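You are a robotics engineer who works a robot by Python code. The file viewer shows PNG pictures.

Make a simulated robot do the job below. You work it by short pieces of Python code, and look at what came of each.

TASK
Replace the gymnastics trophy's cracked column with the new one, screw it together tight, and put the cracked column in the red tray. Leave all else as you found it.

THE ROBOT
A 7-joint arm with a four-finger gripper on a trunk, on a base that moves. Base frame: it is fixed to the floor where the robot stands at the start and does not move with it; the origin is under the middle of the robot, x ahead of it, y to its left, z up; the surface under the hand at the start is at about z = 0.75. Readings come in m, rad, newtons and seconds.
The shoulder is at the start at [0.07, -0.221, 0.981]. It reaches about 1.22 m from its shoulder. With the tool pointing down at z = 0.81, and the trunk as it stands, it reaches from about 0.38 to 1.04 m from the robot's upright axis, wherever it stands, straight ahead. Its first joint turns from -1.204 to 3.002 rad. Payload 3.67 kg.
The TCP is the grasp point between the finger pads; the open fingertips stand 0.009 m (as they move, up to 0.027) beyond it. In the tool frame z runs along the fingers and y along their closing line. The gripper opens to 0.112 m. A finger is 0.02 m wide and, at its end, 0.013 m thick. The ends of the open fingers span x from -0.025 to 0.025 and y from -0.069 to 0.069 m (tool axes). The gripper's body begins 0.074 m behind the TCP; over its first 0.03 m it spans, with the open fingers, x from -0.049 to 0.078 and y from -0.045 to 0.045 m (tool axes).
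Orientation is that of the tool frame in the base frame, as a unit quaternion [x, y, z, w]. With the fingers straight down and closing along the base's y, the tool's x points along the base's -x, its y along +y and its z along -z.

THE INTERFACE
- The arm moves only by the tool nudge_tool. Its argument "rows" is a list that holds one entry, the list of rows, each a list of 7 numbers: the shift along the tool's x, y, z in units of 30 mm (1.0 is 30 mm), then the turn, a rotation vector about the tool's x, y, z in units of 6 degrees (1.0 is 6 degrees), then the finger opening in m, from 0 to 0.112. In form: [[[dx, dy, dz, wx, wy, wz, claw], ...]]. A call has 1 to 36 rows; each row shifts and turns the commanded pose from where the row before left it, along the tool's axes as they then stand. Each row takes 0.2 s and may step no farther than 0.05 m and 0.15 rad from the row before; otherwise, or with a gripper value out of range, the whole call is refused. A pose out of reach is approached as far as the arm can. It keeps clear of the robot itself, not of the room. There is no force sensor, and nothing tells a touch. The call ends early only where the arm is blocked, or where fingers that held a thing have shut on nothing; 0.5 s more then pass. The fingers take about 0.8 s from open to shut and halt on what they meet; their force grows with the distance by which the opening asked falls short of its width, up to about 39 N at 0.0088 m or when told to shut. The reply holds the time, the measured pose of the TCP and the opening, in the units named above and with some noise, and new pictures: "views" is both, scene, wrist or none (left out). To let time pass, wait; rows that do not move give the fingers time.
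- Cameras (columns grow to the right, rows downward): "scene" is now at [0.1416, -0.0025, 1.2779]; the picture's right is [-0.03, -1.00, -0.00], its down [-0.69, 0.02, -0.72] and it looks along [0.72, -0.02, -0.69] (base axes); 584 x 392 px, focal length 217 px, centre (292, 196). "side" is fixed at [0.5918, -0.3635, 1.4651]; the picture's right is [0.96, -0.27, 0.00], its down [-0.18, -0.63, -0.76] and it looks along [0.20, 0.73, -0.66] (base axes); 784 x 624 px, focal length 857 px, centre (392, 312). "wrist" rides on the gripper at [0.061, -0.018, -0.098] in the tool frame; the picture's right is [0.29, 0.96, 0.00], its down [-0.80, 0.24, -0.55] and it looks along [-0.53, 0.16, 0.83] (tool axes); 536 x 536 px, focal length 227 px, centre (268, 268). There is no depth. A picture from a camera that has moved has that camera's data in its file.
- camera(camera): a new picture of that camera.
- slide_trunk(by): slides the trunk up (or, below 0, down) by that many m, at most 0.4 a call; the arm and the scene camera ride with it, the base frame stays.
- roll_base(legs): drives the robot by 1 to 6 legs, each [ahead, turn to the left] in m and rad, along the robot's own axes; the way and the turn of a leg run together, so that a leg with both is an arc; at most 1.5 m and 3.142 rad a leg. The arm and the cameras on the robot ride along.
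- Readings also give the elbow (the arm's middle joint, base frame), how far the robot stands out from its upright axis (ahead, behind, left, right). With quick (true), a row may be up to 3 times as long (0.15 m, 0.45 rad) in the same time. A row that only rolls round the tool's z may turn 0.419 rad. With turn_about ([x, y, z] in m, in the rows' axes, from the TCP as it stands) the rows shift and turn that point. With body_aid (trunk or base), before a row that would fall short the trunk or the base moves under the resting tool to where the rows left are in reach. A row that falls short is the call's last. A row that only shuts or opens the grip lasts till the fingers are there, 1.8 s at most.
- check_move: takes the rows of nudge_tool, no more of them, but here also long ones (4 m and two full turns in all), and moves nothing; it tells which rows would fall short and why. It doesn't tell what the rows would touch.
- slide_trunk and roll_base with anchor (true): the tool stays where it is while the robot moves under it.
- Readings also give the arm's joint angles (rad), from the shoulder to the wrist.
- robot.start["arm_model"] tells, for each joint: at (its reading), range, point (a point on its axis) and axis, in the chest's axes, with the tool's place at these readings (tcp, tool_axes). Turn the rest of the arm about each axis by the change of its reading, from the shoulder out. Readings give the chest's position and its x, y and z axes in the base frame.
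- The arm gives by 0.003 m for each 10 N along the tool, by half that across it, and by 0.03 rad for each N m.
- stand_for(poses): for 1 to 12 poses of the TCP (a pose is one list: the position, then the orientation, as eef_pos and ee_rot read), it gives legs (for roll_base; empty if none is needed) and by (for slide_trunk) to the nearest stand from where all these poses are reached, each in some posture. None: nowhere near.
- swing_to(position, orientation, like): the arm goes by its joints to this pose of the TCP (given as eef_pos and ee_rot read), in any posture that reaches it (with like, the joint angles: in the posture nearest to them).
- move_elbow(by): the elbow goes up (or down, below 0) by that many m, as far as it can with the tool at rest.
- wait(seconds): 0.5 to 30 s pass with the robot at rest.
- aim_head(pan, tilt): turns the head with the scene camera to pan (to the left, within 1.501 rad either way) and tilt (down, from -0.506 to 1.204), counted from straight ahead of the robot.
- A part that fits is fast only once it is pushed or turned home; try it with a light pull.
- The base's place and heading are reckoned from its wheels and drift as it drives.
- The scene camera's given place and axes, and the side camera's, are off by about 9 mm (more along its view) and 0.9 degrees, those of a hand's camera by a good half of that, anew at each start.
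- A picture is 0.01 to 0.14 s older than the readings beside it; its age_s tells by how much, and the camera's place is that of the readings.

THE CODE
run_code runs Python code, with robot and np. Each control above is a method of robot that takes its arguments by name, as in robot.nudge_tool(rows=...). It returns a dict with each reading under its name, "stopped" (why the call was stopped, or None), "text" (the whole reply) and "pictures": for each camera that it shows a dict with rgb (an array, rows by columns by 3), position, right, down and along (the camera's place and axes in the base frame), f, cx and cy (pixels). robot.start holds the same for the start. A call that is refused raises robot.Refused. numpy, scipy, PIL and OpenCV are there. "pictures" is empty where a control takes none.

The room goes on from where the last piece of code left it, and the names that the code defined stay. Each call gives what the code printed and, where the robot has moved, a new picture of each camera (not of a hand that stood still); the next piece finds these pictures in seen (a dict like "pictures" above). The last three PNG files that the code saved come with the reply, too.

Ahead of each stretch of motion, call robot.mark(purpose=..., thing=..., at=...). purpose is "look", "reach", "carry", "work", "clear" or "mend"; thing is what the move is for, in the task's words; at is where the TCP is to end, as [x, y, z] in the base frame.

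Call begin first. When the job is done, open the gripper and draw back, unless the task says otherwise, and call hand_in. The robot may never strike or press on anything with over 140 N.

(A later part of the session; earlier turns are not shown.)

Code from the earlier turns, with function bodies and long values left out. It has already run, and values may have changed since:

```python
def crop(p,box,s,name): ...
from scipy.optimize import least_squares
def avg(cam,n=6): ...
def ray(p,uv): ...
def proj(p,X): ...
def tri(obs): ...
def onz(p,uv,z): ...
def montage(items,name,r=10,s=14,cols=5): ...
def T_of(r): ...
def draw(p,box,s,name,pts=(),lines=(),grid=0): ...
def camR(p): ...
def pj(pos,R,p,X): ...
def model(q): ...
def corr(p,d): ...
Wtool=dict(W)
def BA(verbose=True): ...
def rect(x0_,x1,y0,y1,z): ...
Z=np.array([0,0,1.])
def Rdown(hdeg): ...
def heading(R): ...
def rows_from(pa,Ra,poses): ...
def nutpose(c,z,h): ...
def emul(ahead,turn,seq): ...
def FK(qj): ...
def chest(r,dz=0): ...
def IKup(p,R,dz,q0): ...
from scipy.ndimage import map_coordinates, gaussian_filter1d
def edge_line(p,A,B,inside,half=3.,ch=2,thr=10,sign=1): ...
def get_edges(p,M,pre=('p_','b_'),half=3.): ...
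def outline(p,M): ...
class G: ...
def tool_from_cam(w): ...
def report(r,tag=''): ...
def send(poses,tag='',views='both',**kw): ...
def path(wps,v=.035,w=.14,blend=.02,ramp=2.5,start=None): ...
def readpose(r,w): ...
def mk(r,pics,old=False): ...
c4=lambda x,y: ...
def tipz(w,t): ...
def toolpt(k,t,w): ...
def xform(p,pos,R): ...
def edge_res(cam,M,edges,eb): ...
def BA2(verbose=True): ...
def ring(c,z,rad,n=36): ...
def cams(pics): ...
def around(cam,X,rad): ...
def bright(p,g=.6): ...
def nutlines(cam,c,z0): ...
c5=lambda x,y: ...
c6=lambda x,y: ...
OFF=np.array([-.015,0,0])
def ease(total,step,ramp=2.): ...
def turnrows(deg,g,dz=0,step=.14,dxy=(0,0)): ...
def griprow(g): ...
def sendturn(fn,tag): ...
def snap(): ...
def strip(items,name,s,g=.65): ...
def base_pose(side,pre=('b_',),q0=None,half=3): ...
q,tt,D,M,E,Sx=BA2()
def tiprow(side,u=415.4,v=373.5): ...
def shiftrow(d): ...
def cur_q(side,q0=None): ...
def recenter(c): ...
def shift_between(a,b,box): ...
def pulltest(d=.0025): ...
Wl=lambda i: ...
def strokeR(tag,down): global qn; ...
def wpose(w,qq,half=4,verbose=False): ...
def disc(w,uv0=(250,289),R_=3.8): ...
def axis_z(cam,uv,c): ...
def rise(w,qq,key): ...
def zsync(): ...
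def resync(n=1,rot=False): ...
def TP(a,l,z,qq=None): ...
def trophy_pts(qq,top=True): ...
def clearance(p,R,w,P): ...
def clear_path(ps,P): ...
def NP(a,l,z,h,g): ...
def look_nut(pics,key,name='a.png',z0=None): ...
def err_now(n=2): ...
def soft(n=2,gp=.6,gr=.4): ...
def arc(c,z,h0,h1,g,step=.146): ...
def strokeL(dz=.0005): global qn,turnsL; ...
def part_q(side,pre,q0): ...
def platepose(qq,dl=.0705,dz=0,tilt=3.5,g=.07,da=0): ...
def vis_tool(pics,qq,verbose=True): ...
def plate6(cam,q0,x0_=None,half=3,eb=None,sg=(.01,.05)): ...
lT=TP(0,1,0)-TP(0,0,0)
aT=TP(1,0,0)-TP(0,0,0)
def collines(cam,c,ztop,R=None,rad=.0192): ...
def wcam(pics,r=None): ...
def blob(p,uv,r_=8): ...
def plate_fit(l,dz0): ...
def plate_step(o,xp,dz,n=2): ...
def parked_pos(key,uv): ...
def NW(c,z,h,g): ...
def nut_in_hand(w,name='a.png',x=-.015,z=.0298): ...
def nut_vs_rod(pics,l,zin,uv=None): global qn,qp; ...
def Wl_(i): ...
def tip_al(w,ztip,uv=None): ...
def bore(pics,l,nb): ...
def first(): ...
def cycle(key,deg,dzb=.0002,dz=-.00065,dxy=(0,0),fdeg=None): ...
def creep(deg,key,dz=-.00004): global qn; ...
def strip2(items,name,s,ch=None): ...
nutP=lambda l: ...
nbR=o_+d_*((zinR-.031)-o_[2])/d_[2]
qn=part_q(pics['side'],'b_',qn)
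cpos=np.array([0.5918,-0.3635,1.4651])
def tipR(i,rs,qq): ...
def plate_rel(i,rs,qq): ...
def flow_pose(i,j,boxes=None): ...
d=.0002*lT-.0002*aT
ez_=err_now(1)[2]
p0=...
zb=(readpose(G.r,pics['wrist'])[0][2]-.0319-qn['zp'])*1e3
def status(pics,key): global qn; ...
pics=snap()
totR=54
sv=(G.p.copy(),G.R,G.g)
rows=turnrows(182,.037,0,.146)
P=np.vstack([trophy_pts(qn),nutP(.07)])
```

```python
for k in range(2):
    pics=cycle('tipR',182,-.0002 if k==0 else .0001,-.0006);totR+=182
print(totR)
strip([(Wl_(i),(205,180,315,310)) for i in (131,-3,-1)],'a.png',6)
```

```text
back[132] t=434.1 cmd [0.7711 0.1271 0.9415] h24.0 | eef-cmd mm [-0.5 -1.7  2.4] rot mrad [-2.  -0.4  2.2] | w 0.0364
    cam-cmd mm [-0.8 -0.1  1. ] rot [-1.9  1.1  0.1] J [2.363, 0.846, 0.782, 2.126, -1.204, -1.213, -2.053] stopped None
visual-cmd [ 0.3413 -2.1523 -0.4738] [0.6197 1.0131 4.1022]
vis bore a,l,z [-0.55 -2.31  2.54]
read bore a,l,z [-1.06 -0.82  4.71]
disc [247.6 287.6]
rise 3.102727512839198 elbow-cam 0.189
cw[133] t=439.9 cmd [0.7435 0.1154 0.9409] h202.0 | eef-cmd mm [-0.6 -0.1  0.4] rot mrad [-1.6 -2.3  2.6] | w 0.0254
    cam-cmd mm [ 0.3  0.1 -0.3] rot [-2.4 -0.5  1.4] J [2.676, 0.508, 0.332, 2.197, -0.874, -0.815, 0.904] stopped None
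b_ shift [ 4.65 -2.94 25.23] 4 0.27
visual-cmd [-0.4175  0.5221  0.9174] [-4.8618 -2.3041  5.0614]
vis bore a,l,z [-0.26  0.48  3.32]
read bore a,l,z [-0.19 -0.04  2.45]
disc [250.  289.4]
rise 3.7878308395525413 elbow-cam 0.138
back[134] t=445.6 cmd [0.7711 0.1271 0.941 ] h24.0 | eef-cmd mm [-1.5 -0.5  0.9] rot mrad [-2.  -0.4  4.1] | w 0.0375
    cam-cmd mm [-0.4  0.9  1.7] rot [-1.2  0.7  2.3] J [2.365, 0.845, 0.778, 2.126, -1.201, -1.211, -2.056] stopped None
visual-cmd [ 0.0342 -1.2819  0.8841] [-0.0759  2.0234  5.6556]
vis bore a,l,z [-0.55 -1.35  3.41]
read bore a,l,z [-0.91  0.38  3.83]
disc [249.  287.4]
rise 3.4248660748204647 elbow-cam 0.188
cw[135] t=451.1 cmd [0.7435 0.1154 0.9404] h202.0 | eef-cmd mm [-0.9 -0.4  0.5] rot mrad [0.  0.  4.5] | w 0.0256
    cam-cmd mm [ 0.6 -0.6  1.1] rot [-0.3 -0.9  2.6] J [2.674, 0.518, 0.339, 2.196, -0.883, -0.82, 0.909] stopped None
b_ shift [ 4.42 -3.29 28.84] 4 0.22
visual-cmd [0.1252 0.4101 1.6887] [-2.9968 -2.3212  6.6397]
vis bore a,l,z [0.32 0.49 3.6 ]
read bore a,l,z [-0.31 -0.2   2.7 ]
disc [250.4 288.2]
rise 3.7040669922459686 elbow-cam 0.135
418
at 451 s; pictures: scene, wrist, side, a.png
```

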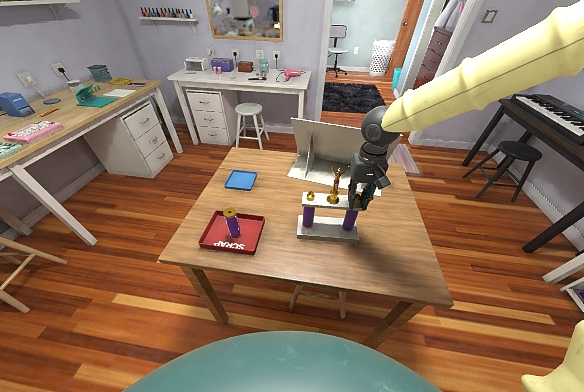

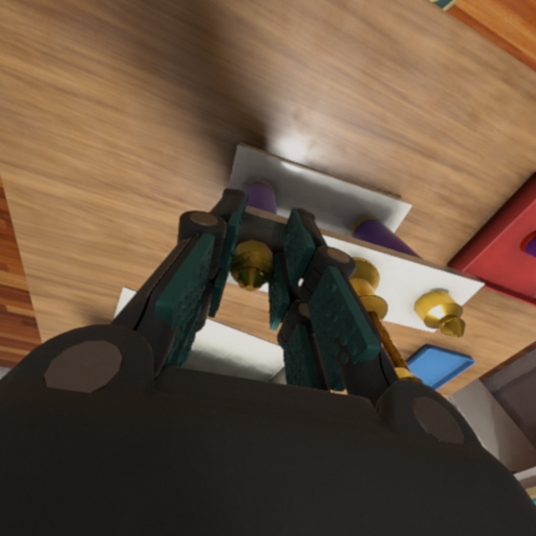

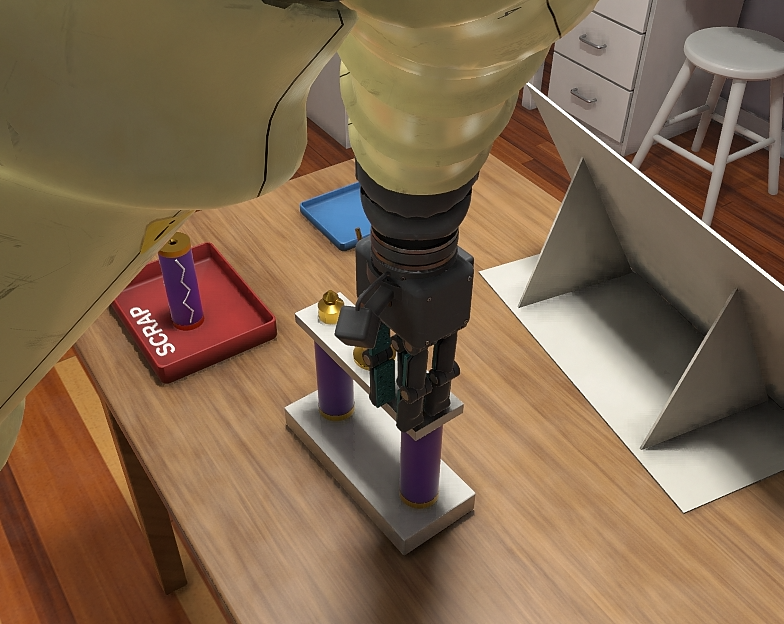

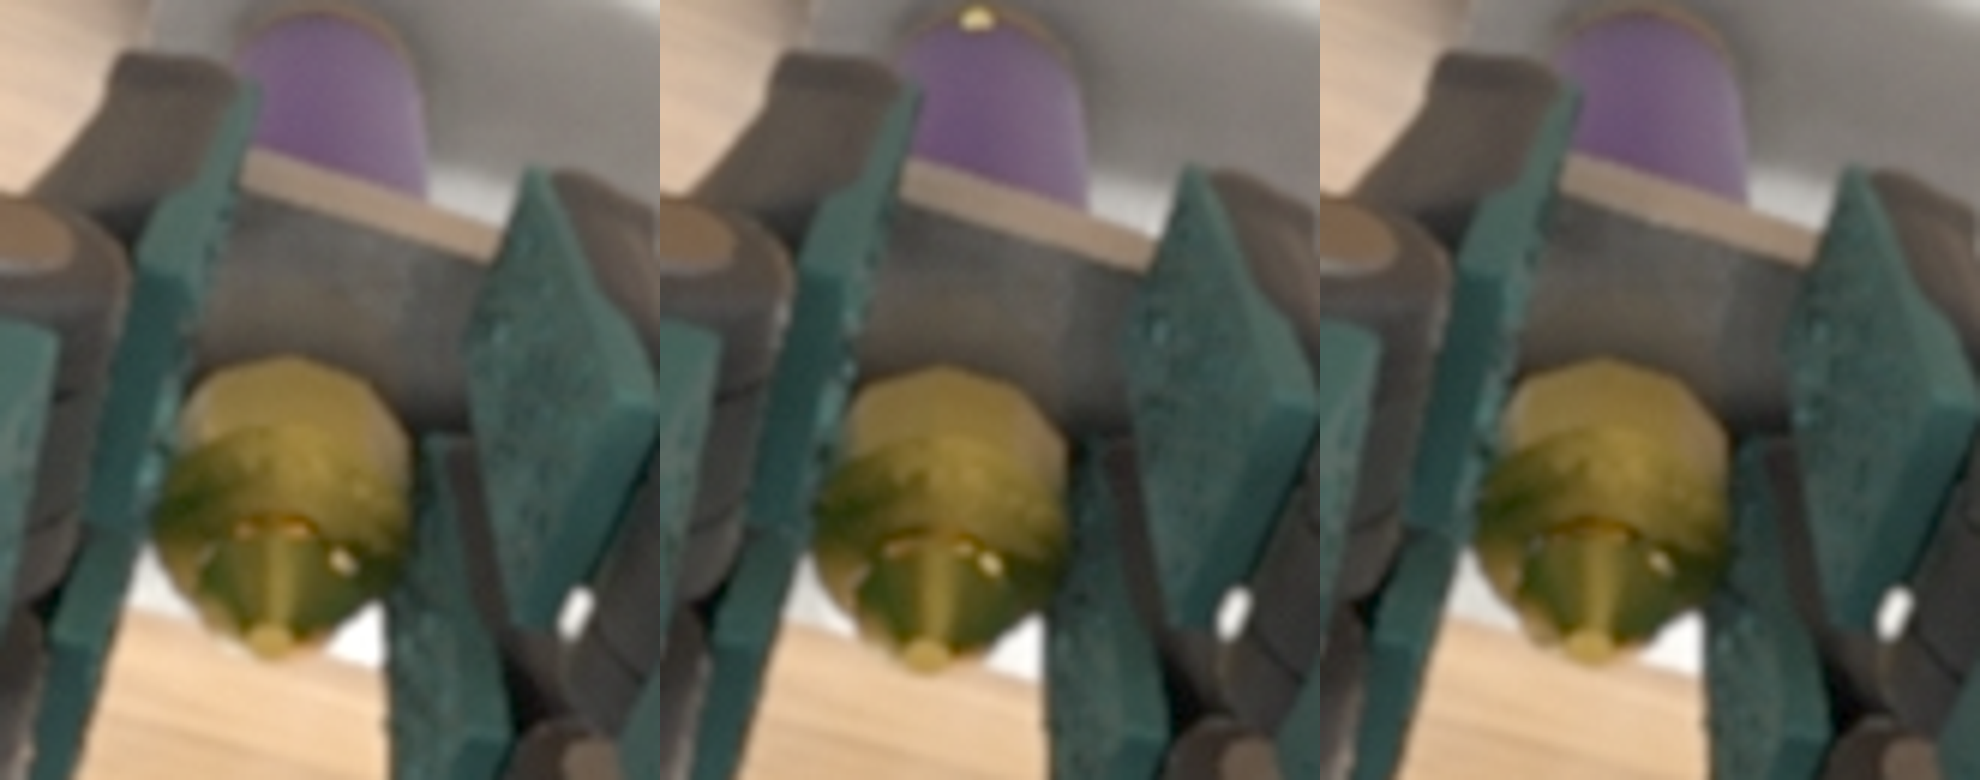

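```python
def cycleR(dzb,dz,fdeg=182,deg=182):
    d=.0008*lT[:2]
    sendturn(lambda:griprow(.037)+turnrows(deg,.037,dzb,.146,d),'back');pics=snap();status(pics,'tipR')
    sendturn(lambda:griprow(.016)+turnrows(-fdeg,.016,dz,.146,-d*fdeg/182),'cw');pics=snap();status(pics,'tipR');return pics
for k in range(3):
    y0=qn['yaw'];pics=cycleR(.0001,-.0006);totR+=182
    if abs(qn['yaw']-y0)>.012:break
print(totR)
strip([(Wl_(i),(205,180,315,310)) for i in (-5,-3,-1)],'a.png',6)
```

```text
back[136] t=456.8 cmd [0.7708 0.1278 0.9405] h24.0 | eef-cmd mm [-0.4 -1.9  1.5] rot mrad [-4.3  1.1 -3.7] | w 0.0372
    cam-cmd mm [-1.2 -0.8  2.3] rot [-4.3  0.4 -5.6] J [2.353, 0.85, 0.794, 2.126, -1.21, -1.222, -2.042] stopped None
visual-cmd [ 0.5426 -1.9961  0.5356] [-2.2692  2.5585 -1.2517]
vis bore a,l,z [-0.29 -1.11  2.58]
read bore a,l,z [-1.32 -0.07  3.96]
disc [250.  288.2]
rise 2.7172822289622363 elbow-cam 0.192
cw[137] t=462.5 cmd [0.7435 0.1154 0.9399] h202.0 | eef-cmd mm [-1.2 -0.3 -0.1] rot mrad [2.  0.4 2.6] | w 0.0256
    cam-cmd mm [-0.7 -1.   0.6] rot [ 0.5  0.3 -0.1] J [2.665, 0.532, 0.351, 2.197, -0.904, -0.833, 0.927] stopped None
b_ shift [ 4.32 -3.39 30.65] 4 0.15
visual-cmd [-0.0287  0.3674  1.4907] [-3.23   -2.2889  6.5661]
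vis bore a,l,z [0.16 0.56 2.9 ]
read bore a,l,z [-1.11  0.05  1.68]
disc [249.6 288.2]
rise 2.8886184518969844 elbow-cam 0.129
back[138] t=468.1 cmd [0.7708 0.1278 0.94  ] h24.0 | eef-cmd mm [-0.5 -3.4  2.5] rot mrad [-0.  -0.  -4.1] | w 0.0370
    cam-cmd mm [-0.4 -0.9  2.4] rot [ 2.4  1.7 -3.3] J [2.351, 0.855, 0.796, 2.126, -1.211, -1.22, -2.044] stopped None
visual-cmd [ 0.9724 -2.4471  1.5203] [ 3.1696  2.0674 -1.9524]
vis bore a,l,z [ 0.02 -1.47  3.03]
read bore a,l,z [-1.24 -0.72  3.98]
disc [249.2 287.4]
rise 2.3829360369215897 elbow-cam 0.194
cw[139] t=473.7 cmd [0.7435 0.1154 0.9394] h202.0 | eef-cmd mm [-1.3 -0.7  3.6] rot mrad [-2.3  1.6 -1.7] | w 0.0254
    cam-cmd mm [-0.8 -0.2  3.2] rot [-4.4  0.  -1.4] J [2.665, 0.538, 0.356, 2.197, -0.906, -0.841, 0.934] stopped None
b_ shift [ 4.33 -3.51 30.51] 4 0.23
visual-cmd [-0.4507  0.3382  2.9854] [-6.0496 -1.2117  1.3877]
vis bore a,l,z [-0.26  0.65  3.87]
read bore a,l,z [-1.12  0.18  4.26]
disc [250.4 287.4]
rise 2.6842641440327326 elbow-cam 0.13
back[140] t=479.4 cmd [0.7708 0.1278 0.9395] h24.0 | eef-cmd mm [-0.9 -3.4  2.2] rot mrad [-2.4  1.5 -4.1] | w 0.0372
    cam-cmd mm [-0.7 -1.   3.8] rot [ 0.6  2.7 -5. ] J [2.353, 0.853, 0.794, 2.124, -1.208, -1.222, -2.047] stopped None
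visual-cmd [ 1.2244 -2.9204  1.8919] [ 1.7018  5.3707 -1.3155]
vis bore a,l,z [ 0.02 -1.9   2.96]
read bore a,l,z [-1.58 -0.56  4.07]
disc [249.2 286.6]
rise 1.5940513670115837 elbow-cam 0.191
cw[141] t=485.0 cmd [0.7435 0.1154 0.9389] h202.0 | eef-cmd mm [-0.4 -2.3  2.8] rot mrad [-2.7  3.5  0.2] | w 0.0257
    cam-cmd mm [0.3 0.8 3.5] rot [-4.2 -0.1 -0.6] J [2.66, 0.545, 0.363, 2.196, -0.915, -0.852, 0.939] stopped None
b_ shift [ 4.36 -3.55 30.41] 4 0.35
visual-cmd [-0.2682  0.251   3.032 ] [-7.6408 -0.5227  4.6129]
vis bore a,l,z [-0.17  0.57  3.4 ]
read bore a,l,z [-0.33 -0.35  3.5 ]
disc [250.2 286.8]
rise 1.8837676036857594 elbow-cam 0.128
964
at 485 s; pictures: scene, wrist, side, a.png
```

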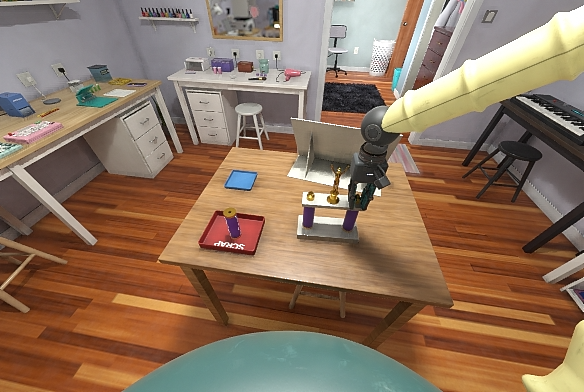

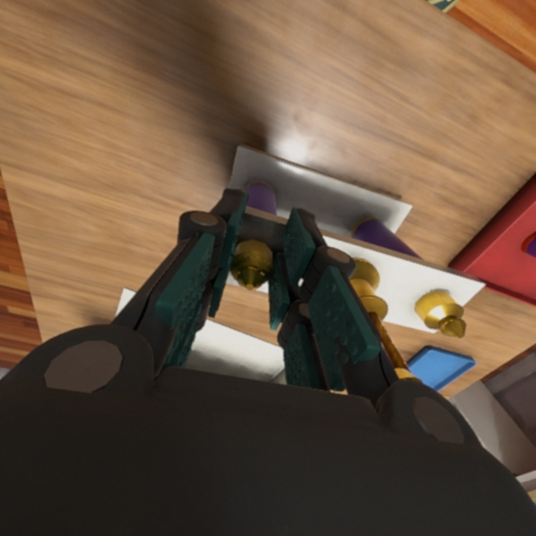

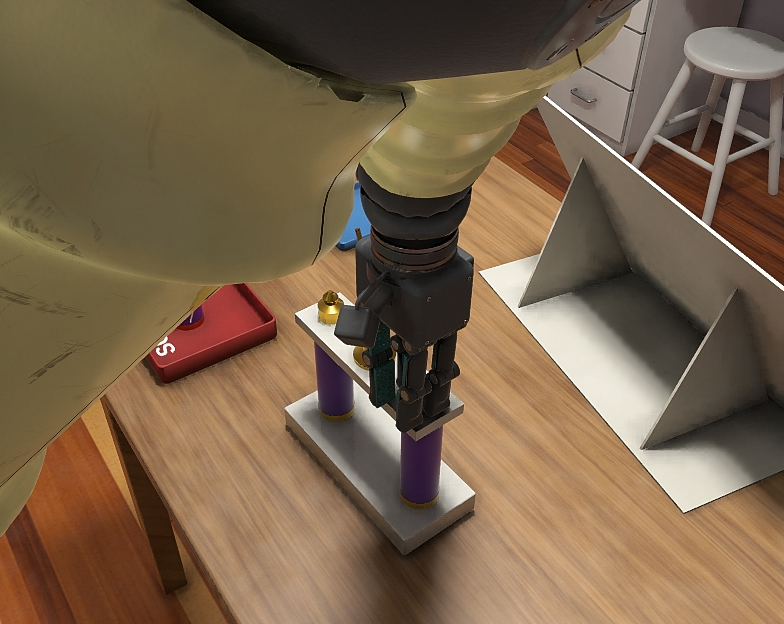

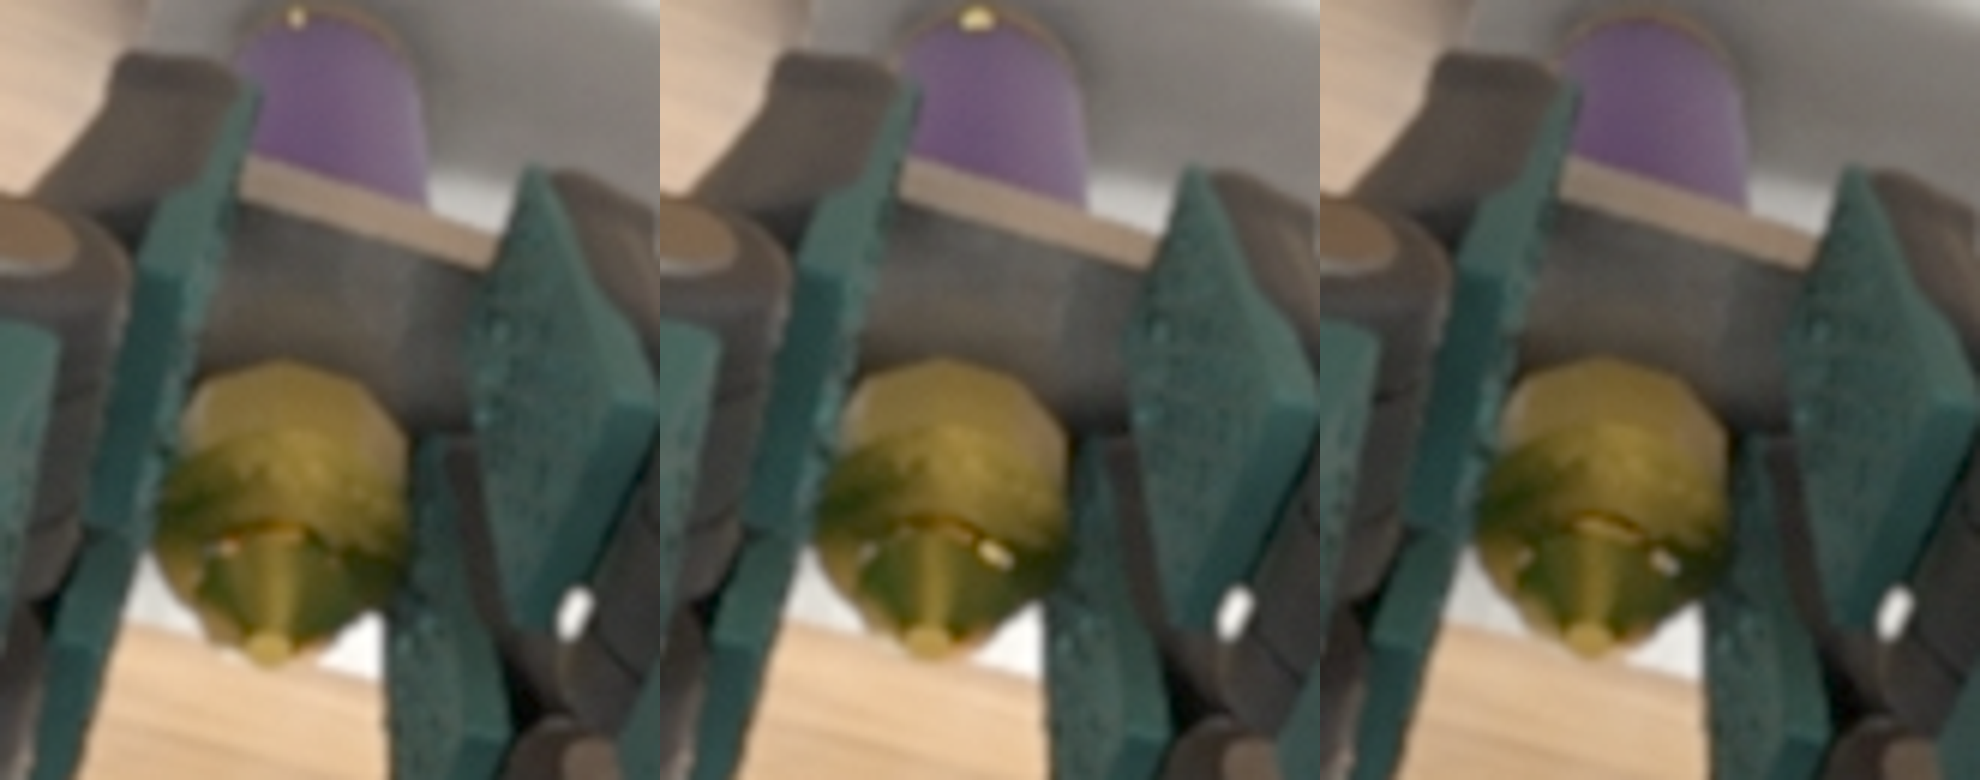

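```python
soft(2,.8,.4)
for k in range(2):
    zr=(readpose(G.r,G.r['pictures']['wrist'])[0][2]-.0297-qn['zp'])-(.004-totR/360e3)
    y0=qn['yaw'];pics=cycleR(float(np.clip(-.7*zr,-.0016,.0008)),-.00055);totR+=182
    if abs(qn['yaw']-y0)>.012:break
print(totR)
strip([(Wl_(i),(205,180,315,310)) for i in (-5,-3,-1)],'a.png',6)
```

```text
back[142] t=490.7 cmd [0.7705 0.1266 0.9398] h23.9 | eef-cmd mm [ 0.2 -0.8  0.4] rot mrad [-1.5  0.8 -3.2] | w 0.0372
    cam-cmd mm [-0.1  1.4  0.2] rot [ 0.6  3.5 -5.5] J [2.347, 0.853, 0.794, 2.126, -1.213, -1.22, -2.042] stopped None
b_ shift [ 4.3  -3.39 30.67] 4 0.17
visual-cmd [ 1.0025 -1.2148 -1.0984] [ 2.1473  3.3733 -2.0173]
vis bore a,l,z [-0.32 -1.35  0.23]
read bore a,l,z [-0.65  0.33  1.63]
disc [249.8 289. ]
rise 1.146520103767656 elbow-cam 0.193
cw[143] t=496.7 cmd [0.7432 0.1142 0.9392] h201.9 | eef-cmd mm [-0.9 -0.1  0.6] rot mrad [-3.1 -1.5 -2.8] | w 0.0255
    cam-cmd mm [-0.9  0.1  2. ] rot [-3.6 -0.5 -1.2] J [2.655, 0.552, 0.368, 2.197, -0.927, -0.853, 0.951] stopped None
b_ shift [ 4.36 -4.   33.08] 4 0.29
visual-cmd [0.3776 0.9026 0.8899] [-5.7175 -1.9125  1.6784]
vis bore a,l,z [-0.08  0.36  1.63]
read bore a,l,z [-1.57 -0.01  2.01]
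disc [250.  288.2]
rise 1.3332670695454625 elbow-cam 0.124
back[144] t=502.9 cmd [0.7705 0.1266 0.9384] h23.9 | eef-cmd mm [-0.  -2.   1.9] rot mrad [-1.9  2.7 -5.1] | w 0.0372
    cam-cmd mm [1.3 0.1 2.8] rot [ 0.9  1.  -5.2] J [2.34, 0.86, 0.81, 2.124, -1.216, -1.232, -2.04] stopped None
b_ shift [ 4.32 -3.93 33.35] 4 0.21
visual-cmd [ 1.4262 -1.4248  1.6835] [ 2.5184  2.2637 -2.026 ]
vis bore a,l,z [ 0.02 -1.19  1.6 ]
read bore a,l,z [-0.57 -0.52  2.31]
disc [249.2 287.4]
rise 0.7717175668001225 elbow-cam 0.2
cw[145] t=508.4 cmd [0.7432 0.1142 0.9378] h201.9 | eef-cmd mm [-0.8 -0.5  1.7] rot mrad [-4.2  4.4  1.2] | w 0.0254
    cam-cmd mm [-0.1  1.5  2.2] rot [-5.3  0.9 -0.4] J [2.648, 0.564, 0.38, 2.196, -0.937, -0.869, 0.958] stopped None
b_ shift [ 4.36 -4.04 33.32] 4 0.27
visual-cmd [0.0432 1.096  2.5249] [-8.4762 -1.0284  4.6559]
vis bore a,l,z [-0.37  0.67  1.84]
read bore a,l,z [-1.08  0.35  1.24]
disc [250.4 288.2]
rise 1.2861627761722834 elbow-cam 0.122
1328
at 508 s; pictures: scene, wrist, side, a.png
```

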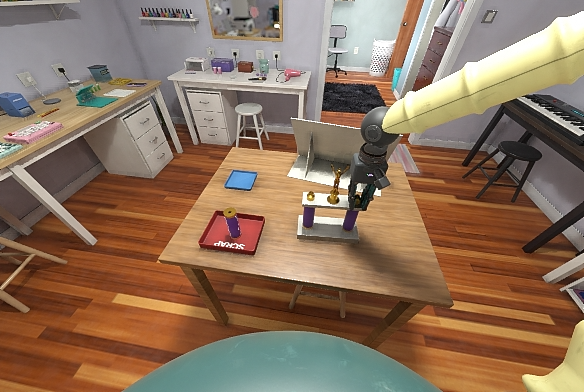

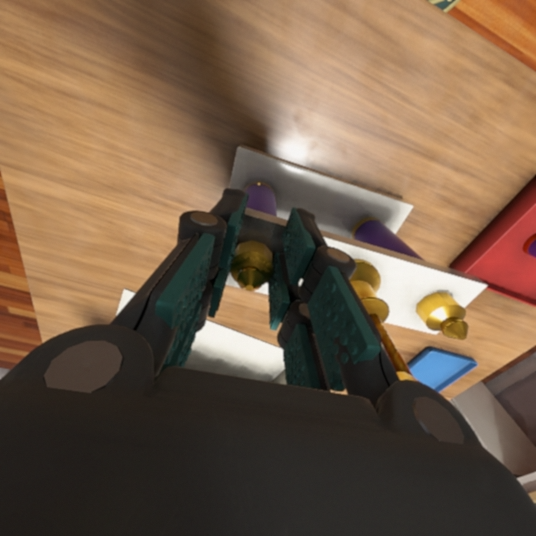

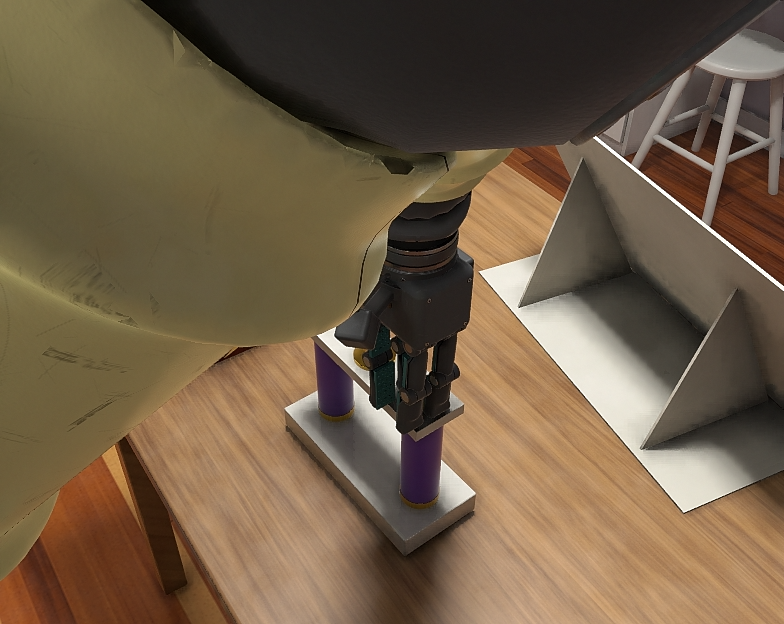

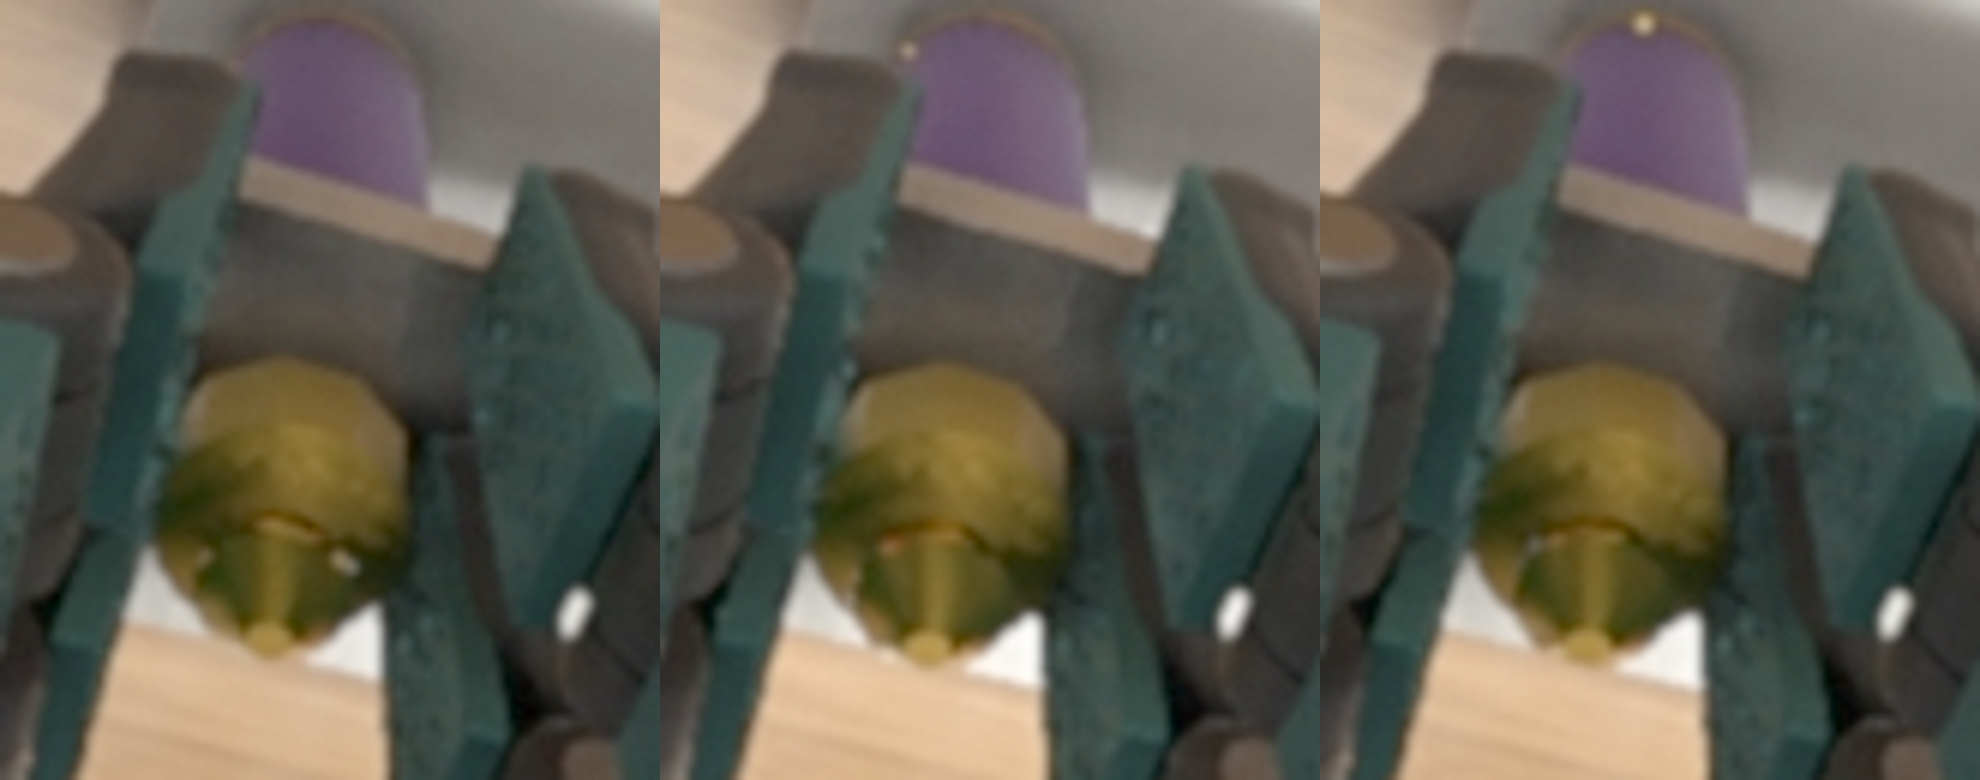

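```python
soft(2,.6,.4)
pics=cycleR(-.0009,-.0004,fdeg=137);totR+=137;i0=len(G.log)-1
for k in range(3):
    sendturn(lambda:turnrows(-15,G.g,-.00003,.12),'tighten');pics=snap();totR+=15
    pt,Rt,cam=vis_tool(pics,qn,False)
    if abs((Rt*G.R.inv()).as_rotvec()[2])>.03:break
status(pics,'tipR');print(totR)
strip2([(Wl_(i),(226,232,280,280)) for i in range(i0-1,len(G.log))],'a.png',7)
```

```text
back[146] t=513.9 cmd [0.7706 0.1265 0.9382] h23.9 | eef-cmd mm [ 0.4 -0.6  0.4] rot mrad [ 2.3 -3.6  0.2] | w 0.0371
    cam-cmd mm [-0.1  0.5  2.4] rot [ 3.  -2.8 -2.1] J [2.337, 0.86, 0.81, 2.129, -1.223, -1.227, -2.037] stopped None
b_ shift [ 4.31 -3.96 33.52] 4 0.33
visual-cmd [ 0.4433 -0.449   0.6157] [ 4.5605 -1.9048  1.5915]
vis bore a,l,z [-0.42 -0.14  0.29]
read bore a,l,z [-0.54  0.32  1.1 ]
disc [252.2 288. ]
rise 0.14888746515480056 elbow-cam 0.198
cw[147] t=518.7 cmd [0.7512 0.106  0.9378] h246.9 | eef-cmd mm [-0.1  0.5  0.3] rot mrad [-4.2 -3.3  1.9] | w 0.0256
    cam-cmd mm [-0.   1.1  1.6] rot [-4.3 -4.8  2.3] J [2.576, 0.707, 0.496, 2.19, -1.077, -1.0, 0.26] stopped None
visual-cmd [0.0181 0.6875 1.9266] [-5.0401 -4.3618  2.7748]
vis bore a,l,z [-0.47  0.23  1.21]
read bore a,l,z [-0.5   0.39  0.22]
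disc [249.4 288.2]
rise 1.101095451444944 elbow-cam 0.113
tighten[148] t=519.9 cmd [0.7478 0.108  0.9378] h231.9 | eef-cmd mm [-0.5  0.5  1.4] rot mrad [-3.4  0.2 11.8] | w 0.0256
    cam-cmd mm [ 1.6 -0.3 -0.7] rot [-3.9  1.3 11.4] J [2.595, 0.672, 0.464, 2.192, -1.04, -0.967, 0.492] stopped None
visual-cmd [0.8497 0.9586 1.2324] [-4.9631 -2.1964 15.8737]
tighten[149] t=521.2 cmd [0.7451 0.1108 0.9378] h216.9 | eef-cmd mm [-0.2 -0.4  0.6] rot mrad [-0.6 -0.4 14.2] | w 0.0256
    cam-cmd mm [1.3 1.5 1.2] rot [-1.  -1.9 11. ] J [2.618, 0.627, 0.428, 2.197, -1.005, -0.92, 0.735] stopped None
visual-cmd [ 0.8383 -1.1747  2.817 ] [-1.6027 -2.5832 11.1307]
tighten[150] t=522.9 cmd [0.7432 0.1142 0.9377] h201.9 | eef-cmd mm [-0.3 -0.4  2.4] rot mrad [0.8 4.2 4.5] | w 0.0261
    cam-cmd mm [-0.   0.2  1.9] rot [-0.8  3.1  4.9] J [2.642, 0.574, 0.387, 2.196, -0.946, -0.874, 0.96] stopped None
visual-cmd [1.5038 1.8558 1.8602] [-6.5007  0.3276 15.717 ]
b_ shift [ 3.7  -4.14 26.  ] 4 0.19
visual-cmd [0.6853 1.0396 1.779 ] [-4.0705  1.5045  9.6885]
vis bore a,l,z [1.32 0.48 0.98]
read bore a,l,z [ 0.1  -0.24  1.32]
disc [251.6 285.8]
rise 0.433221875407907 elbow-cam 0.12
1510
at 523 s; pictures: scene, wrist, side, a.png
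```

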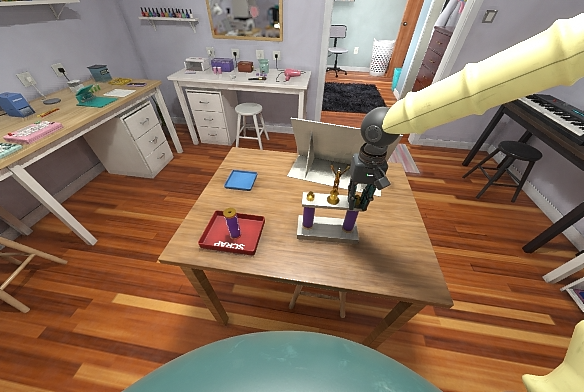

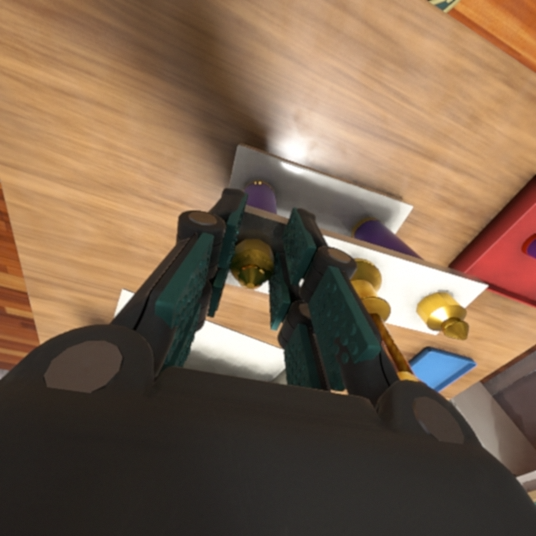

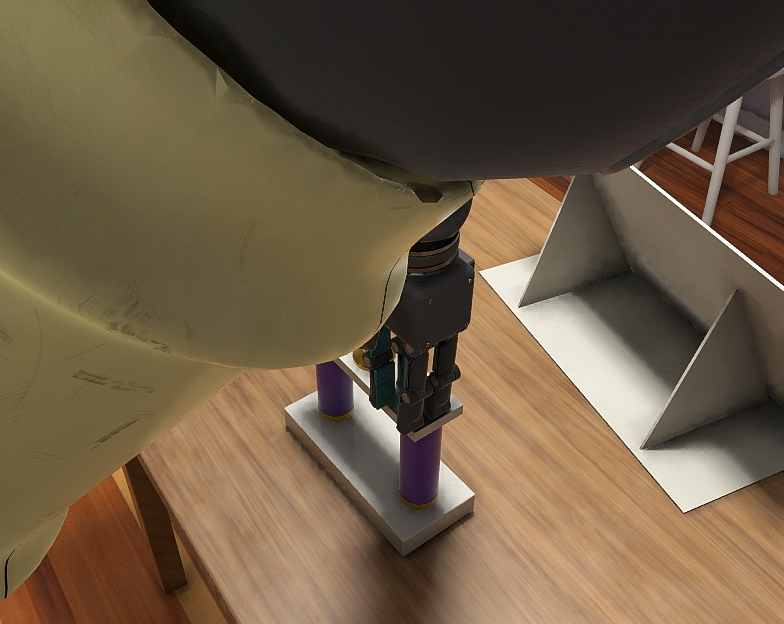

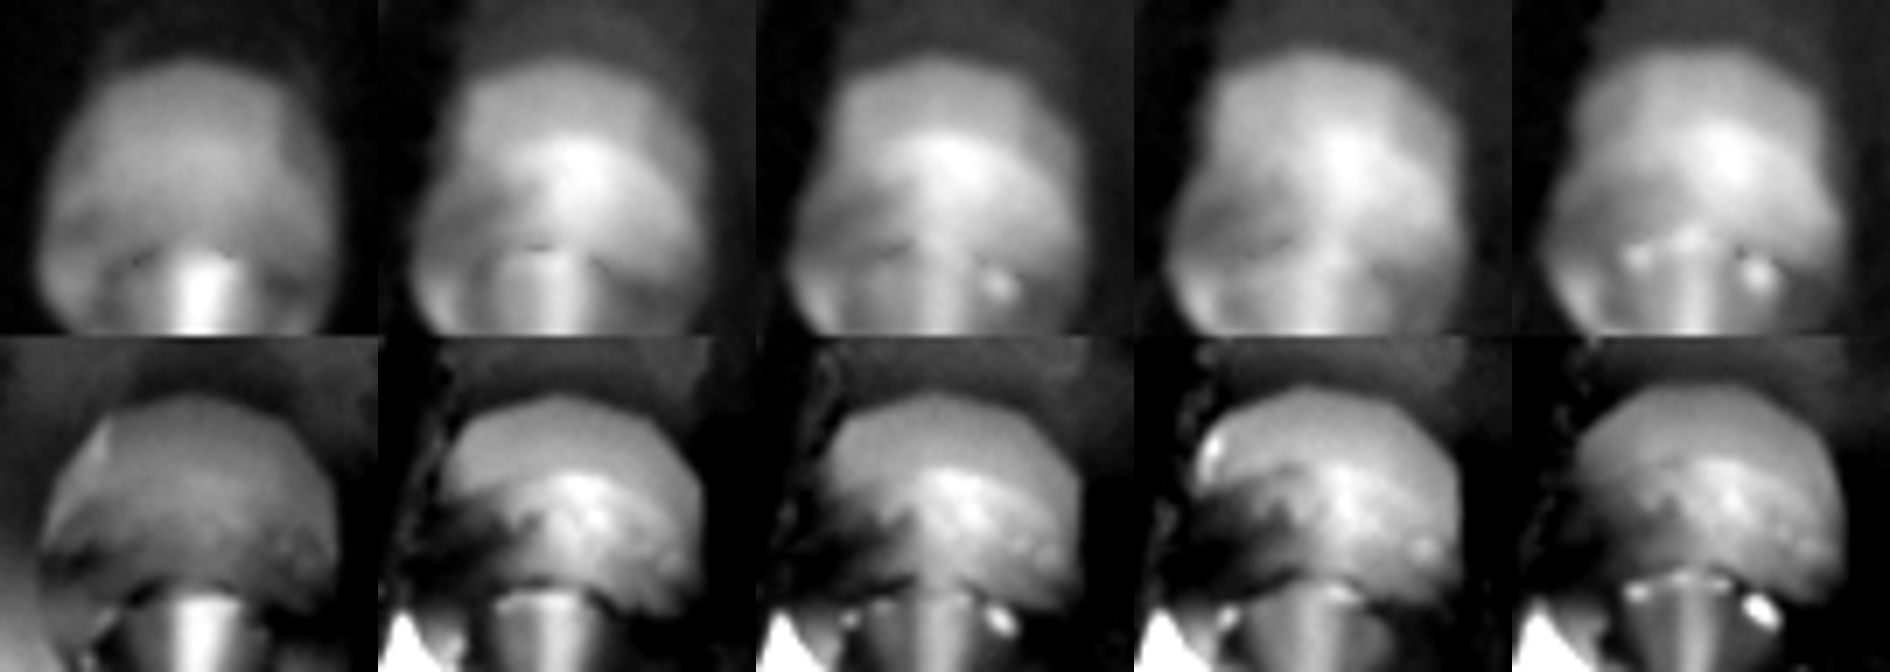

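```python
def phase(i,verbose=False):
    w=Wl_(i);cam=corr(Wtool,D['W']);im=np.asarray(w['rgb'],float);Y=gaussian_filter1d(gaussian_filter1d(.8*im[...,0]+.5*im[...,1]-.9*im[...,2],.5,0),.5,1)
    th=np.radians(np.arange(-66,52,2.));rr=np.arange(.0095,.0175,.00004);c=np.array([-.0145,0,.0298]);pts=[]
    for t in th:
        X=c+np.outer(rr,[np.cos(t),np.sin(t),0]);v=map_coordinates(Y,(proj(cam,X)-.5).T[::-1],order=3);g=gaussian_filter1d(v,4,order=1);pts.append(X[g.argmin(),:2])
    pts=np.array(pts)*1e3;best=None
    def f(x):
        d=pts-x[:2];a=(np.degrees(np.arctan2(d[:,1],d[:,0]))-x[3])%36-18;return np.hypot(*d.T)*np.cos(np.radians(a))-x[2]
    for ph in range(0,36,6):
        s=least_squares(f,[-14.5,0,12.4,ph],loss='cauchy',f_scale=.12)
        if best is None or s.cost<best.cost:best=s
    h=heading(readpose(G.log[i]['r'],w)[1])
    print(i,G.log[i]['tag'],'h %.1f'%h,'in hand %.1f'%(best.x[3]%36),'world %.1f'%((h-best.x[3])%36),np.round(best.x[:3],1),'rms %.2f'%np.sqrt(np.mean(best.fun**2)))
for i in [40]+list(range(110,123))+[4]+list(range(143,151)):phase(i)
```

```text
40 atL h 42.1 in hand 18.0 world 24.0 [-15.9   1.1  12.8] rms 0.08
110 cw h 42.2 in hand 35.8 world 6.4 [-16.9   0.   13.2] rms 0.11
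111 back h 204.2 in hand 18.0 world 6.2 [-16.    0.2  12.7] rms 0.11
112 cw h 94.1 in hand 21.2 world 0.9 [-16.3  -0.3  12.9] rms 0.20
113 tighten h 80.9 in hand 19.9 world 25.1 [-16.2  -0.3  12.9] rms 0.18
114 tighten h 68.4 in hand 18.4 world 14.0 [-16.   -0.3  12.7] rms 0.10
115 tighten h 55.7 in hand 17.4 world 2.3 [-16.2  -0.2  12.9] rms 0.09
116 tighten h 42.7 in hand 19.1 world 23.6 [-16.2  -0.1  13. ] rms 0.12
117 back h 150.3 in hand 15.8 world 26.5 [-14.8   1.1  12.5] rms 0.08
118 tighten h 136.8 in hand 7.5 world 21.4 [-15.4  -0.2  13.1] rms 0.15
119 tighten h 122.6 in hand 0.7 world 13.8 [-14.9  -0.2  13. ] rms 0.13
120 tighten h 108.3 in hand 17.4 world 18.9 [-15.   -0.2  12.6] rms 0.13
121 tighten h 94.4 in hand 7.9 world 14.5 [-16.3  -0.1  13.7] rms 0.15
122 pull h 94.2 in hand 6.0 world 16.2 [-15.6  -0.2  12.9] rms 0.19
4 atR h 204.9 in hand 5.8 world 19.2 [-15.3   0.1  12.6] rms 0.07
143 cw h 201.8 in hand 21.6 world 0.2 [-15.7  -0.2  13. ] rms 0.10
144 back h 23.7 in hand 20.4 world 3.3 [-14.9  -0.8  12.5] rms 0.09
145 cw h 202.0 in hand 20.8 world 1.1 [-15.6  -0.3  12.9] rms 0.09
146 back h 23.8 in hand 20.9 world 3.0 [-15.1   0.6  12.7] rms 0.09
147 cw h 247.0 in hand 21.2 world 9.8 [-15.5  -0.1  12.9] rms 0.12
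148 tighten h 232.6 in hand 17.5 world 35.0 [-15.1  -0.2  12.7] rms 0.08
149 tighten h 217.6 in hand 14.5 world 23.1 [-14.8  -0.1  13. ] rms 0.10
150 tighten h 202.2 in hand 0.5 world 21.6 [-14.2  -0.2  12.9] rms 0.11
at 523 s; pictures: none, as the robot has not moved
```

```python
for i in list(range(4,38))+[124,125,126,130,131,132,133,134,135,136,137,138,139,140,141,142]:
    if 'wrist' in G.log[i]['r']['pictures'] and G.log[i]['tag']!='pull':phase(i)
print()
for i in list(range(40,60))+list(range(88,110)):
    if 'wrist' in G.log[i]['r']['pictures'] and G.log[i]['tag']!='pull':phase(i)
```

```text
4 atR h 204.9 in hand 5.8 world 19.2 [-15.3   0.1  12.6] rms 0.07
5 R45 h 250.0 in hand 5.5 world 28.5 [-14.7  -0.1  12.9] rms 0.10
6 R1 h 21.8 in hand 18.0 world 3.8 [-16.9  -0.2  13. ] rms 0.10
7 back h 201.9 in hand 16.6 world 5.3 [-14.7   1.   12.8] rms 0.08
8 R2a h 249.8 in hand 16.5 world 17.3 [-14.5   0.   12.9] rms 0.09
10 R2 h 22.1 in hand 18.5 world 3.6 [-14.7   0.   13.1] rms 0.08
11 back h 249.8 in hand 29.0 world 4.8 [-15.   -3.   12.6] rms 0.11
12 R3 h 21.9 in hand 17.1 world 4.8 [-15.3   0.   12.8] rms 0.07
14 back h 202.0 in hand 17.3 world 4.7 [-15.2   0.1  12.7] rms 0.09
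15 R4a h 249.9 in hand 19.6 world 14.3 [-14.7  -0.1  12.9] rms 0.10
16 R4 h 23.9 in hand 18.9 world 5.0 [-14.8  -0.   12.9] rms 0.06
18 back h 202.0 in hand 15.8 world 6.2 [-15.3   0.2  12.7] rms 0.07
19 R5 h 23.9 in hand 17.7 world 6.3 [-15.4   0.   12.8] rms 0.08
21 back h 202.0 in hand 14.9 world 7.1 [-16.7  -0.1  12.9] rms 0.06
22 R6 h 23.7 in hand 16.2 world 7.6 [-16.5   0.2  13. ] rms 0.07
24 back h 202.2 in hand 15.4 world 6.8 [-16.1  -0.4  12.7] rms 0.09
25 R7a h 252.2 in hand 16.0 world 20.1 [-16.3   0.1  13.1] rms 0.08
26 R7 h 24.0 in hand 15.9 world 8.2 [-16.1   0.1  12.8] rms 0.07
29 back h 251.9 in hand 28.2 world 7.7 [-15.2  -1.5  12.6] rms 0.06
30 R8 h 24.2 in hand 15.3 world 8.9 [-15.6  -0.   13.1] rms 0.08
32 back h 201.7 in hand 14.2 world 7.5 [-15.7  -0.3  12.8] rms 0.05
33 R h 24.1 in hand 15.3 world 8.8 [-16.3   0.1  13. ] rms 0.10
35 lift h 23.8 in hand 14.2 world 9.6 [-15.6  -0.   12.3] rms 0.09
36 parkR h 290.1 in hand 15.6 world 22.5 [-16.4   0.3  13.1] rms 0.11
37 down h 290.1 in hand 14.9 world 23.2 [-16.7   0.3  13.3] rms 0.12
124 atNutR h 230.0 in hand 26.5 world 23.5 [-13.5   1.   12. ] rms 0.23
125 gripNutR h 230.0 in hand 27.1 world 22.9 [-14.8  -0.2  12.9] rms 0.12
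126 aboveR h 255.8 in hand 25.3 world 14.5 [-13.7  -0.3  12.1] rms 0.51
130 downR h 256.0 in hand 24.5 world 15.5 [-14.3  -0.3  12.5] rms 0.08
131 cwR h 202.0 in hand 22.8 world 35.2 [-14.8  -0.2  12.8] rms 0.10
132 back h 24.1 in hand 23.6 world 0.5 [-15.2  -1.4  12.7] rms 0.06
133 cw h 202.1 in hand 20.7 world 1.5 [-16.   -0.1  12.9] rms 0.06
134 back h 24.2 in hand 20.5 world 3.7 [-14.7  -0.9  12.6] rms 0.08
135 cw h 202.2 in hand 19.9 world 2.3 [-15.1  -0.1  12.9] rms 0.07
136 back h 23.7 in hand 20.2 world 3.5 [-14.9  -0.6  12.5] rms 0.04
137 cw h 202.1 in hand 20.1 world 1.9 [-15.4  -0.2  12.8] rms 0.06
138 back h 23.8 in hand 19.6 world 4.1 [-14.6  -1.   12.4] rms 0.07
139 cw h 201.9 in hand 19.5 world 2.4 [-15.   -0.3  12.8] rms 0.08
140 back h 23.7 in hand 20.4 world 3.3 [-14.4  -1.2  12.4] rms 0.07
141 cw h 202.0 in hand 20.3 world 1.7 [-14.9  -0.3  12.8] rms 0.09
142 back h 23.7 in hand 20.6 world 3.1 [-15.6  -0.5  12.8] rms 0.08

40 atL h 42.1 in hand 18.0 world 24.0 [-15.9   1.1  12.8] rms 0.08
41 L1 h 204.1 in hand 19.9 world 4.1 [-16.4  -0.   13. ] rms 0.08
42 back h 42.0 in hand 1.2 world 4.8 [-15.2  -0.1  12.6] rms 0.11
43 L h 204.1 in hand 1.9 world 22.2 [-15.3  -0.2  13. ] rms 0.07
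44 back h 42.1 in hand 19.7 world 22.4 [-15.6  -0.1  12.6] rms 0.08
45 L h 204.2 in hand 18.9 world 5.2 [-16.   -0.   12.9] rms 0.09
46 back h 42.2 in hand 2.5 world 3.8 [-15.    0.1  12.5] rms 0.05
47 L h 204.0 in hand 2.5 world 21.5 [-16.   -0.1  12.9] rms 0.08
48 back h 42.2 in hand 17.8 world 24.4 [-15.8   0.9  12.7] rms 0.07
49 L h 203.9 in hand 19.2 world 4.8 [-16.4   0.2  13. ] rms 0.11
50 back h 42.0 in hand 2.3 world 3.6 [-15.2  -0.3  12.6] rms 0.08
51 L h 204.2 in hand 0.5 world 23.6 [-15.6  -0.1  12.8] rms 0.09
52 back h 41.8 in hand 17.1 world 24.7 [-15.3  -0.2  12.6] rms 0.08
53 L h 204.0 in hand 17.9 world 6.1 [-15.2  -0.   12.7] rms 0.07
54 back h 42.1 in hand 35.8 world 6.3 [-16.7  -1.   12.8] rms 0.09
55 L h 204.3 in hand 35.8 world 24.5 [-17.3   0.1  13. ] rms 0.09
56 back h 42.0 in hand 17.9 world 24.1 [-17.2  -0.   12.5] rms 0.07
57 L h 203.8 in hand 17.9 world 5.9 [-17.2   0.   12.4] rms 0.07
59 parkL h 170.2 in hand 18.9 world 7.3 [-17.3  -0.1  12.5] rms 0.12
88 atNutL h 169.9 in hand 16.2 world 9.7 [-15.9   1.1  12.3] rms 0.12
89 gripNutL h 170.3 in hand 20.8 world 5.6 [-15.4  -0.3  12.8] rms 0.15
90 aboveL h 203.4 in hand 17.9 world 5.4 [-15.2  -0.3  12.6] rms 0.08
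91 onL h 203.4 in hand 18.6 world 4.7 [-15.9  -0.2  13.1] rms 0.07
92 easeL h 203.3 in hand 18.1 world 5.2 [-15.9  -0.2  13.1] rms 0.09
93 enterL h 203.3 in hand 19.0 world 4.2 [-15.7  -0.1  12.9] rms 0.10
94 downL h 203.4 in hand 18.5 world 4.9 [-15.5  -0.1  12.7] rms 0.07
95 settleL h 203.3 in hand 18.3 world 5.0 [-14.9   1.6  12.6] rms 0.07
96 cwL h 42.1 in hand 17.1 world 24.9 [-15.6  -0.2  12.5] rms 0.07
97 back h 204.0 in hand 35.8 world 24.2 [-15.3  -0.7  12.5] rms 0.06
98 cw h 42.2 in hand 0.5 world 5.8 [-15.1  -0.2  12.6] rms 0.06
99 back h 204.1 in hand 18.0 world 6.1 [-15.5   1.   12.6] rms 0.07
100 cw h 41.9 in hand 16.8 world 25.1 [-15.5  -0.1  12.7] rms 0.08
101 back h 204.1 in hand 35.1 world 25.1 [-16.3  -0.9  12.6] rms 0.09
102 cw h 42.1 in hand 35.2 world 6.9 [-16.5  -0.1  12.8] rms 0.10
103 back h 204.3 in hand 17.1 world 7.2 [-15.2  -0.6  12.5] rms 0.08
104 cw h 42.3 in hand 16.4 world 25.9 [-15.3  -0.   12.8] rms 0.09
105 back h 204.2 in hand 36.0 world 24.3 [-14.9   0.1  12.4] rms 0.07
106 cw h 42.3 in hand 0.2 world 6.1 [-15.3  -0.2  12.9] rms 0.08
107 back h 204.1 in hand 17.7 world 6.4 [-15.1   0.4  12.4] rms 0.08
108 cw h 42.3 in hand 17.7 world 24.6 [-14.8  -0.2  12.7] rms 0.09
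109 back h 204.1 in hand 0.6 world 23.4 [-16.1   1.   12.6] rms 0.09
at 523 s; pictures: none, as the robot has not moved
```

```python
soft(2,.7,.4)
prev,pics=pulltest(.002)
print('left nut in wrist',shift_between(prev['wrist'],pics['wrist'],(405,280,490,345)),'corner',shift_between(G.log[-2]['pics']['side'],pics['side'],(385,515,430,560)))
# rough elbow forecast
E=np.array([l['r']['elbow'] for l in G.log[60:]]);T_=np.array([T_of(l['r'])[0] for l in G.log[60:]])
s1=least_squares(lambda x:np.linalg.norm(E-x[:3],axis=1)-x[3],[.29,-.13,1.08,.5]);s2=least_squares(lambda x:np.linalg.norm(E-T_-Z*x[0],axis=1)-x[1],[.28,.45]);print(s1.x,np.std(s1.fun),s2.x,np.std(s2.fun))
def elb(ps):
    e=E[-1].copy();o=[]
    for p,R,g in ps:
        w=p+Z*s2.x[0];n=w-s1.x[:3];L=np.linalg.norm(n);n/=L;a=(L*L+s1.x[3]**2-s2.x[1]**2)/(2*L);c=s1.x[:3]+a*n;v=e-c-((e-c)@n)*n;e=c+v/np.linalg.norm(v)*np.sqrt(s1.x[3]**2-a*a);o.append(round(np.linalg.norm(e-cpos),3))
    return o,e
P=np.vstack([trophy_pts(qn),nutP(.07),nutP(-.07)])
st=(G.p-Z*.0015,G.R,.042)
wps=[NP(-.006,-.073,.975,202,.042),NP(-.10,-.068,1.02,202,.06),NP(-.17,-.02,1.07,202,.09)]
ps=path(wps,start=st,blend=.03);clear_path(ps,P);print(elb(ps),proj(Sx,ps[-1][0][None]))
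print(robot.check_move(rows=[rows_from(G.p,G.R,ps)])['text'])
```

```text
pull[151] t=523.4 cmd [0.7433 0.1144 0.9408] h202.1 | eef-cmd mm [-1.3  0.6 -0.1] rot mrad [-3.   2.9 -1.3] | w 0.0261
    cam-cmd mm [ 0.1  1.  -1.3] rot [-4.3  3.1 -0.6] J [2.642, 0.571, 0.387, 2.196, -0.942, -0.876, 0.962] stopped None
left nut in wrist [-0.18 -0.21] corner [-0.31 -0.11]
[ 0.2937 -0.1269  1.0797  0.5191] 0.001462131592966265 [0.2204 0.4818] 0.0023265684086072667
clearance [(5, 'body'), (7, 'body'), (14, 'f+'), (40, 'f+'), (65, 'f+'), (88, 'f+'), (111, 'f+'), (133, 'f+'), (148, 'f+'), (154, 'f+')]
([np.float64(0.116), np.float64(0.102), np.float64(0.081), np.float64(0.061), np.float64(0.047), np.float64(0.041), np.float64(0.041), np.float64(0.041), np.float64(0.041), np.float64(0.041)], array([ 0.5537, -0.3485,  1.4705])) [[173.6653 318.5089]]
every row is in reach
at 523 s; pictures: scene, wrist, side, b.png
```

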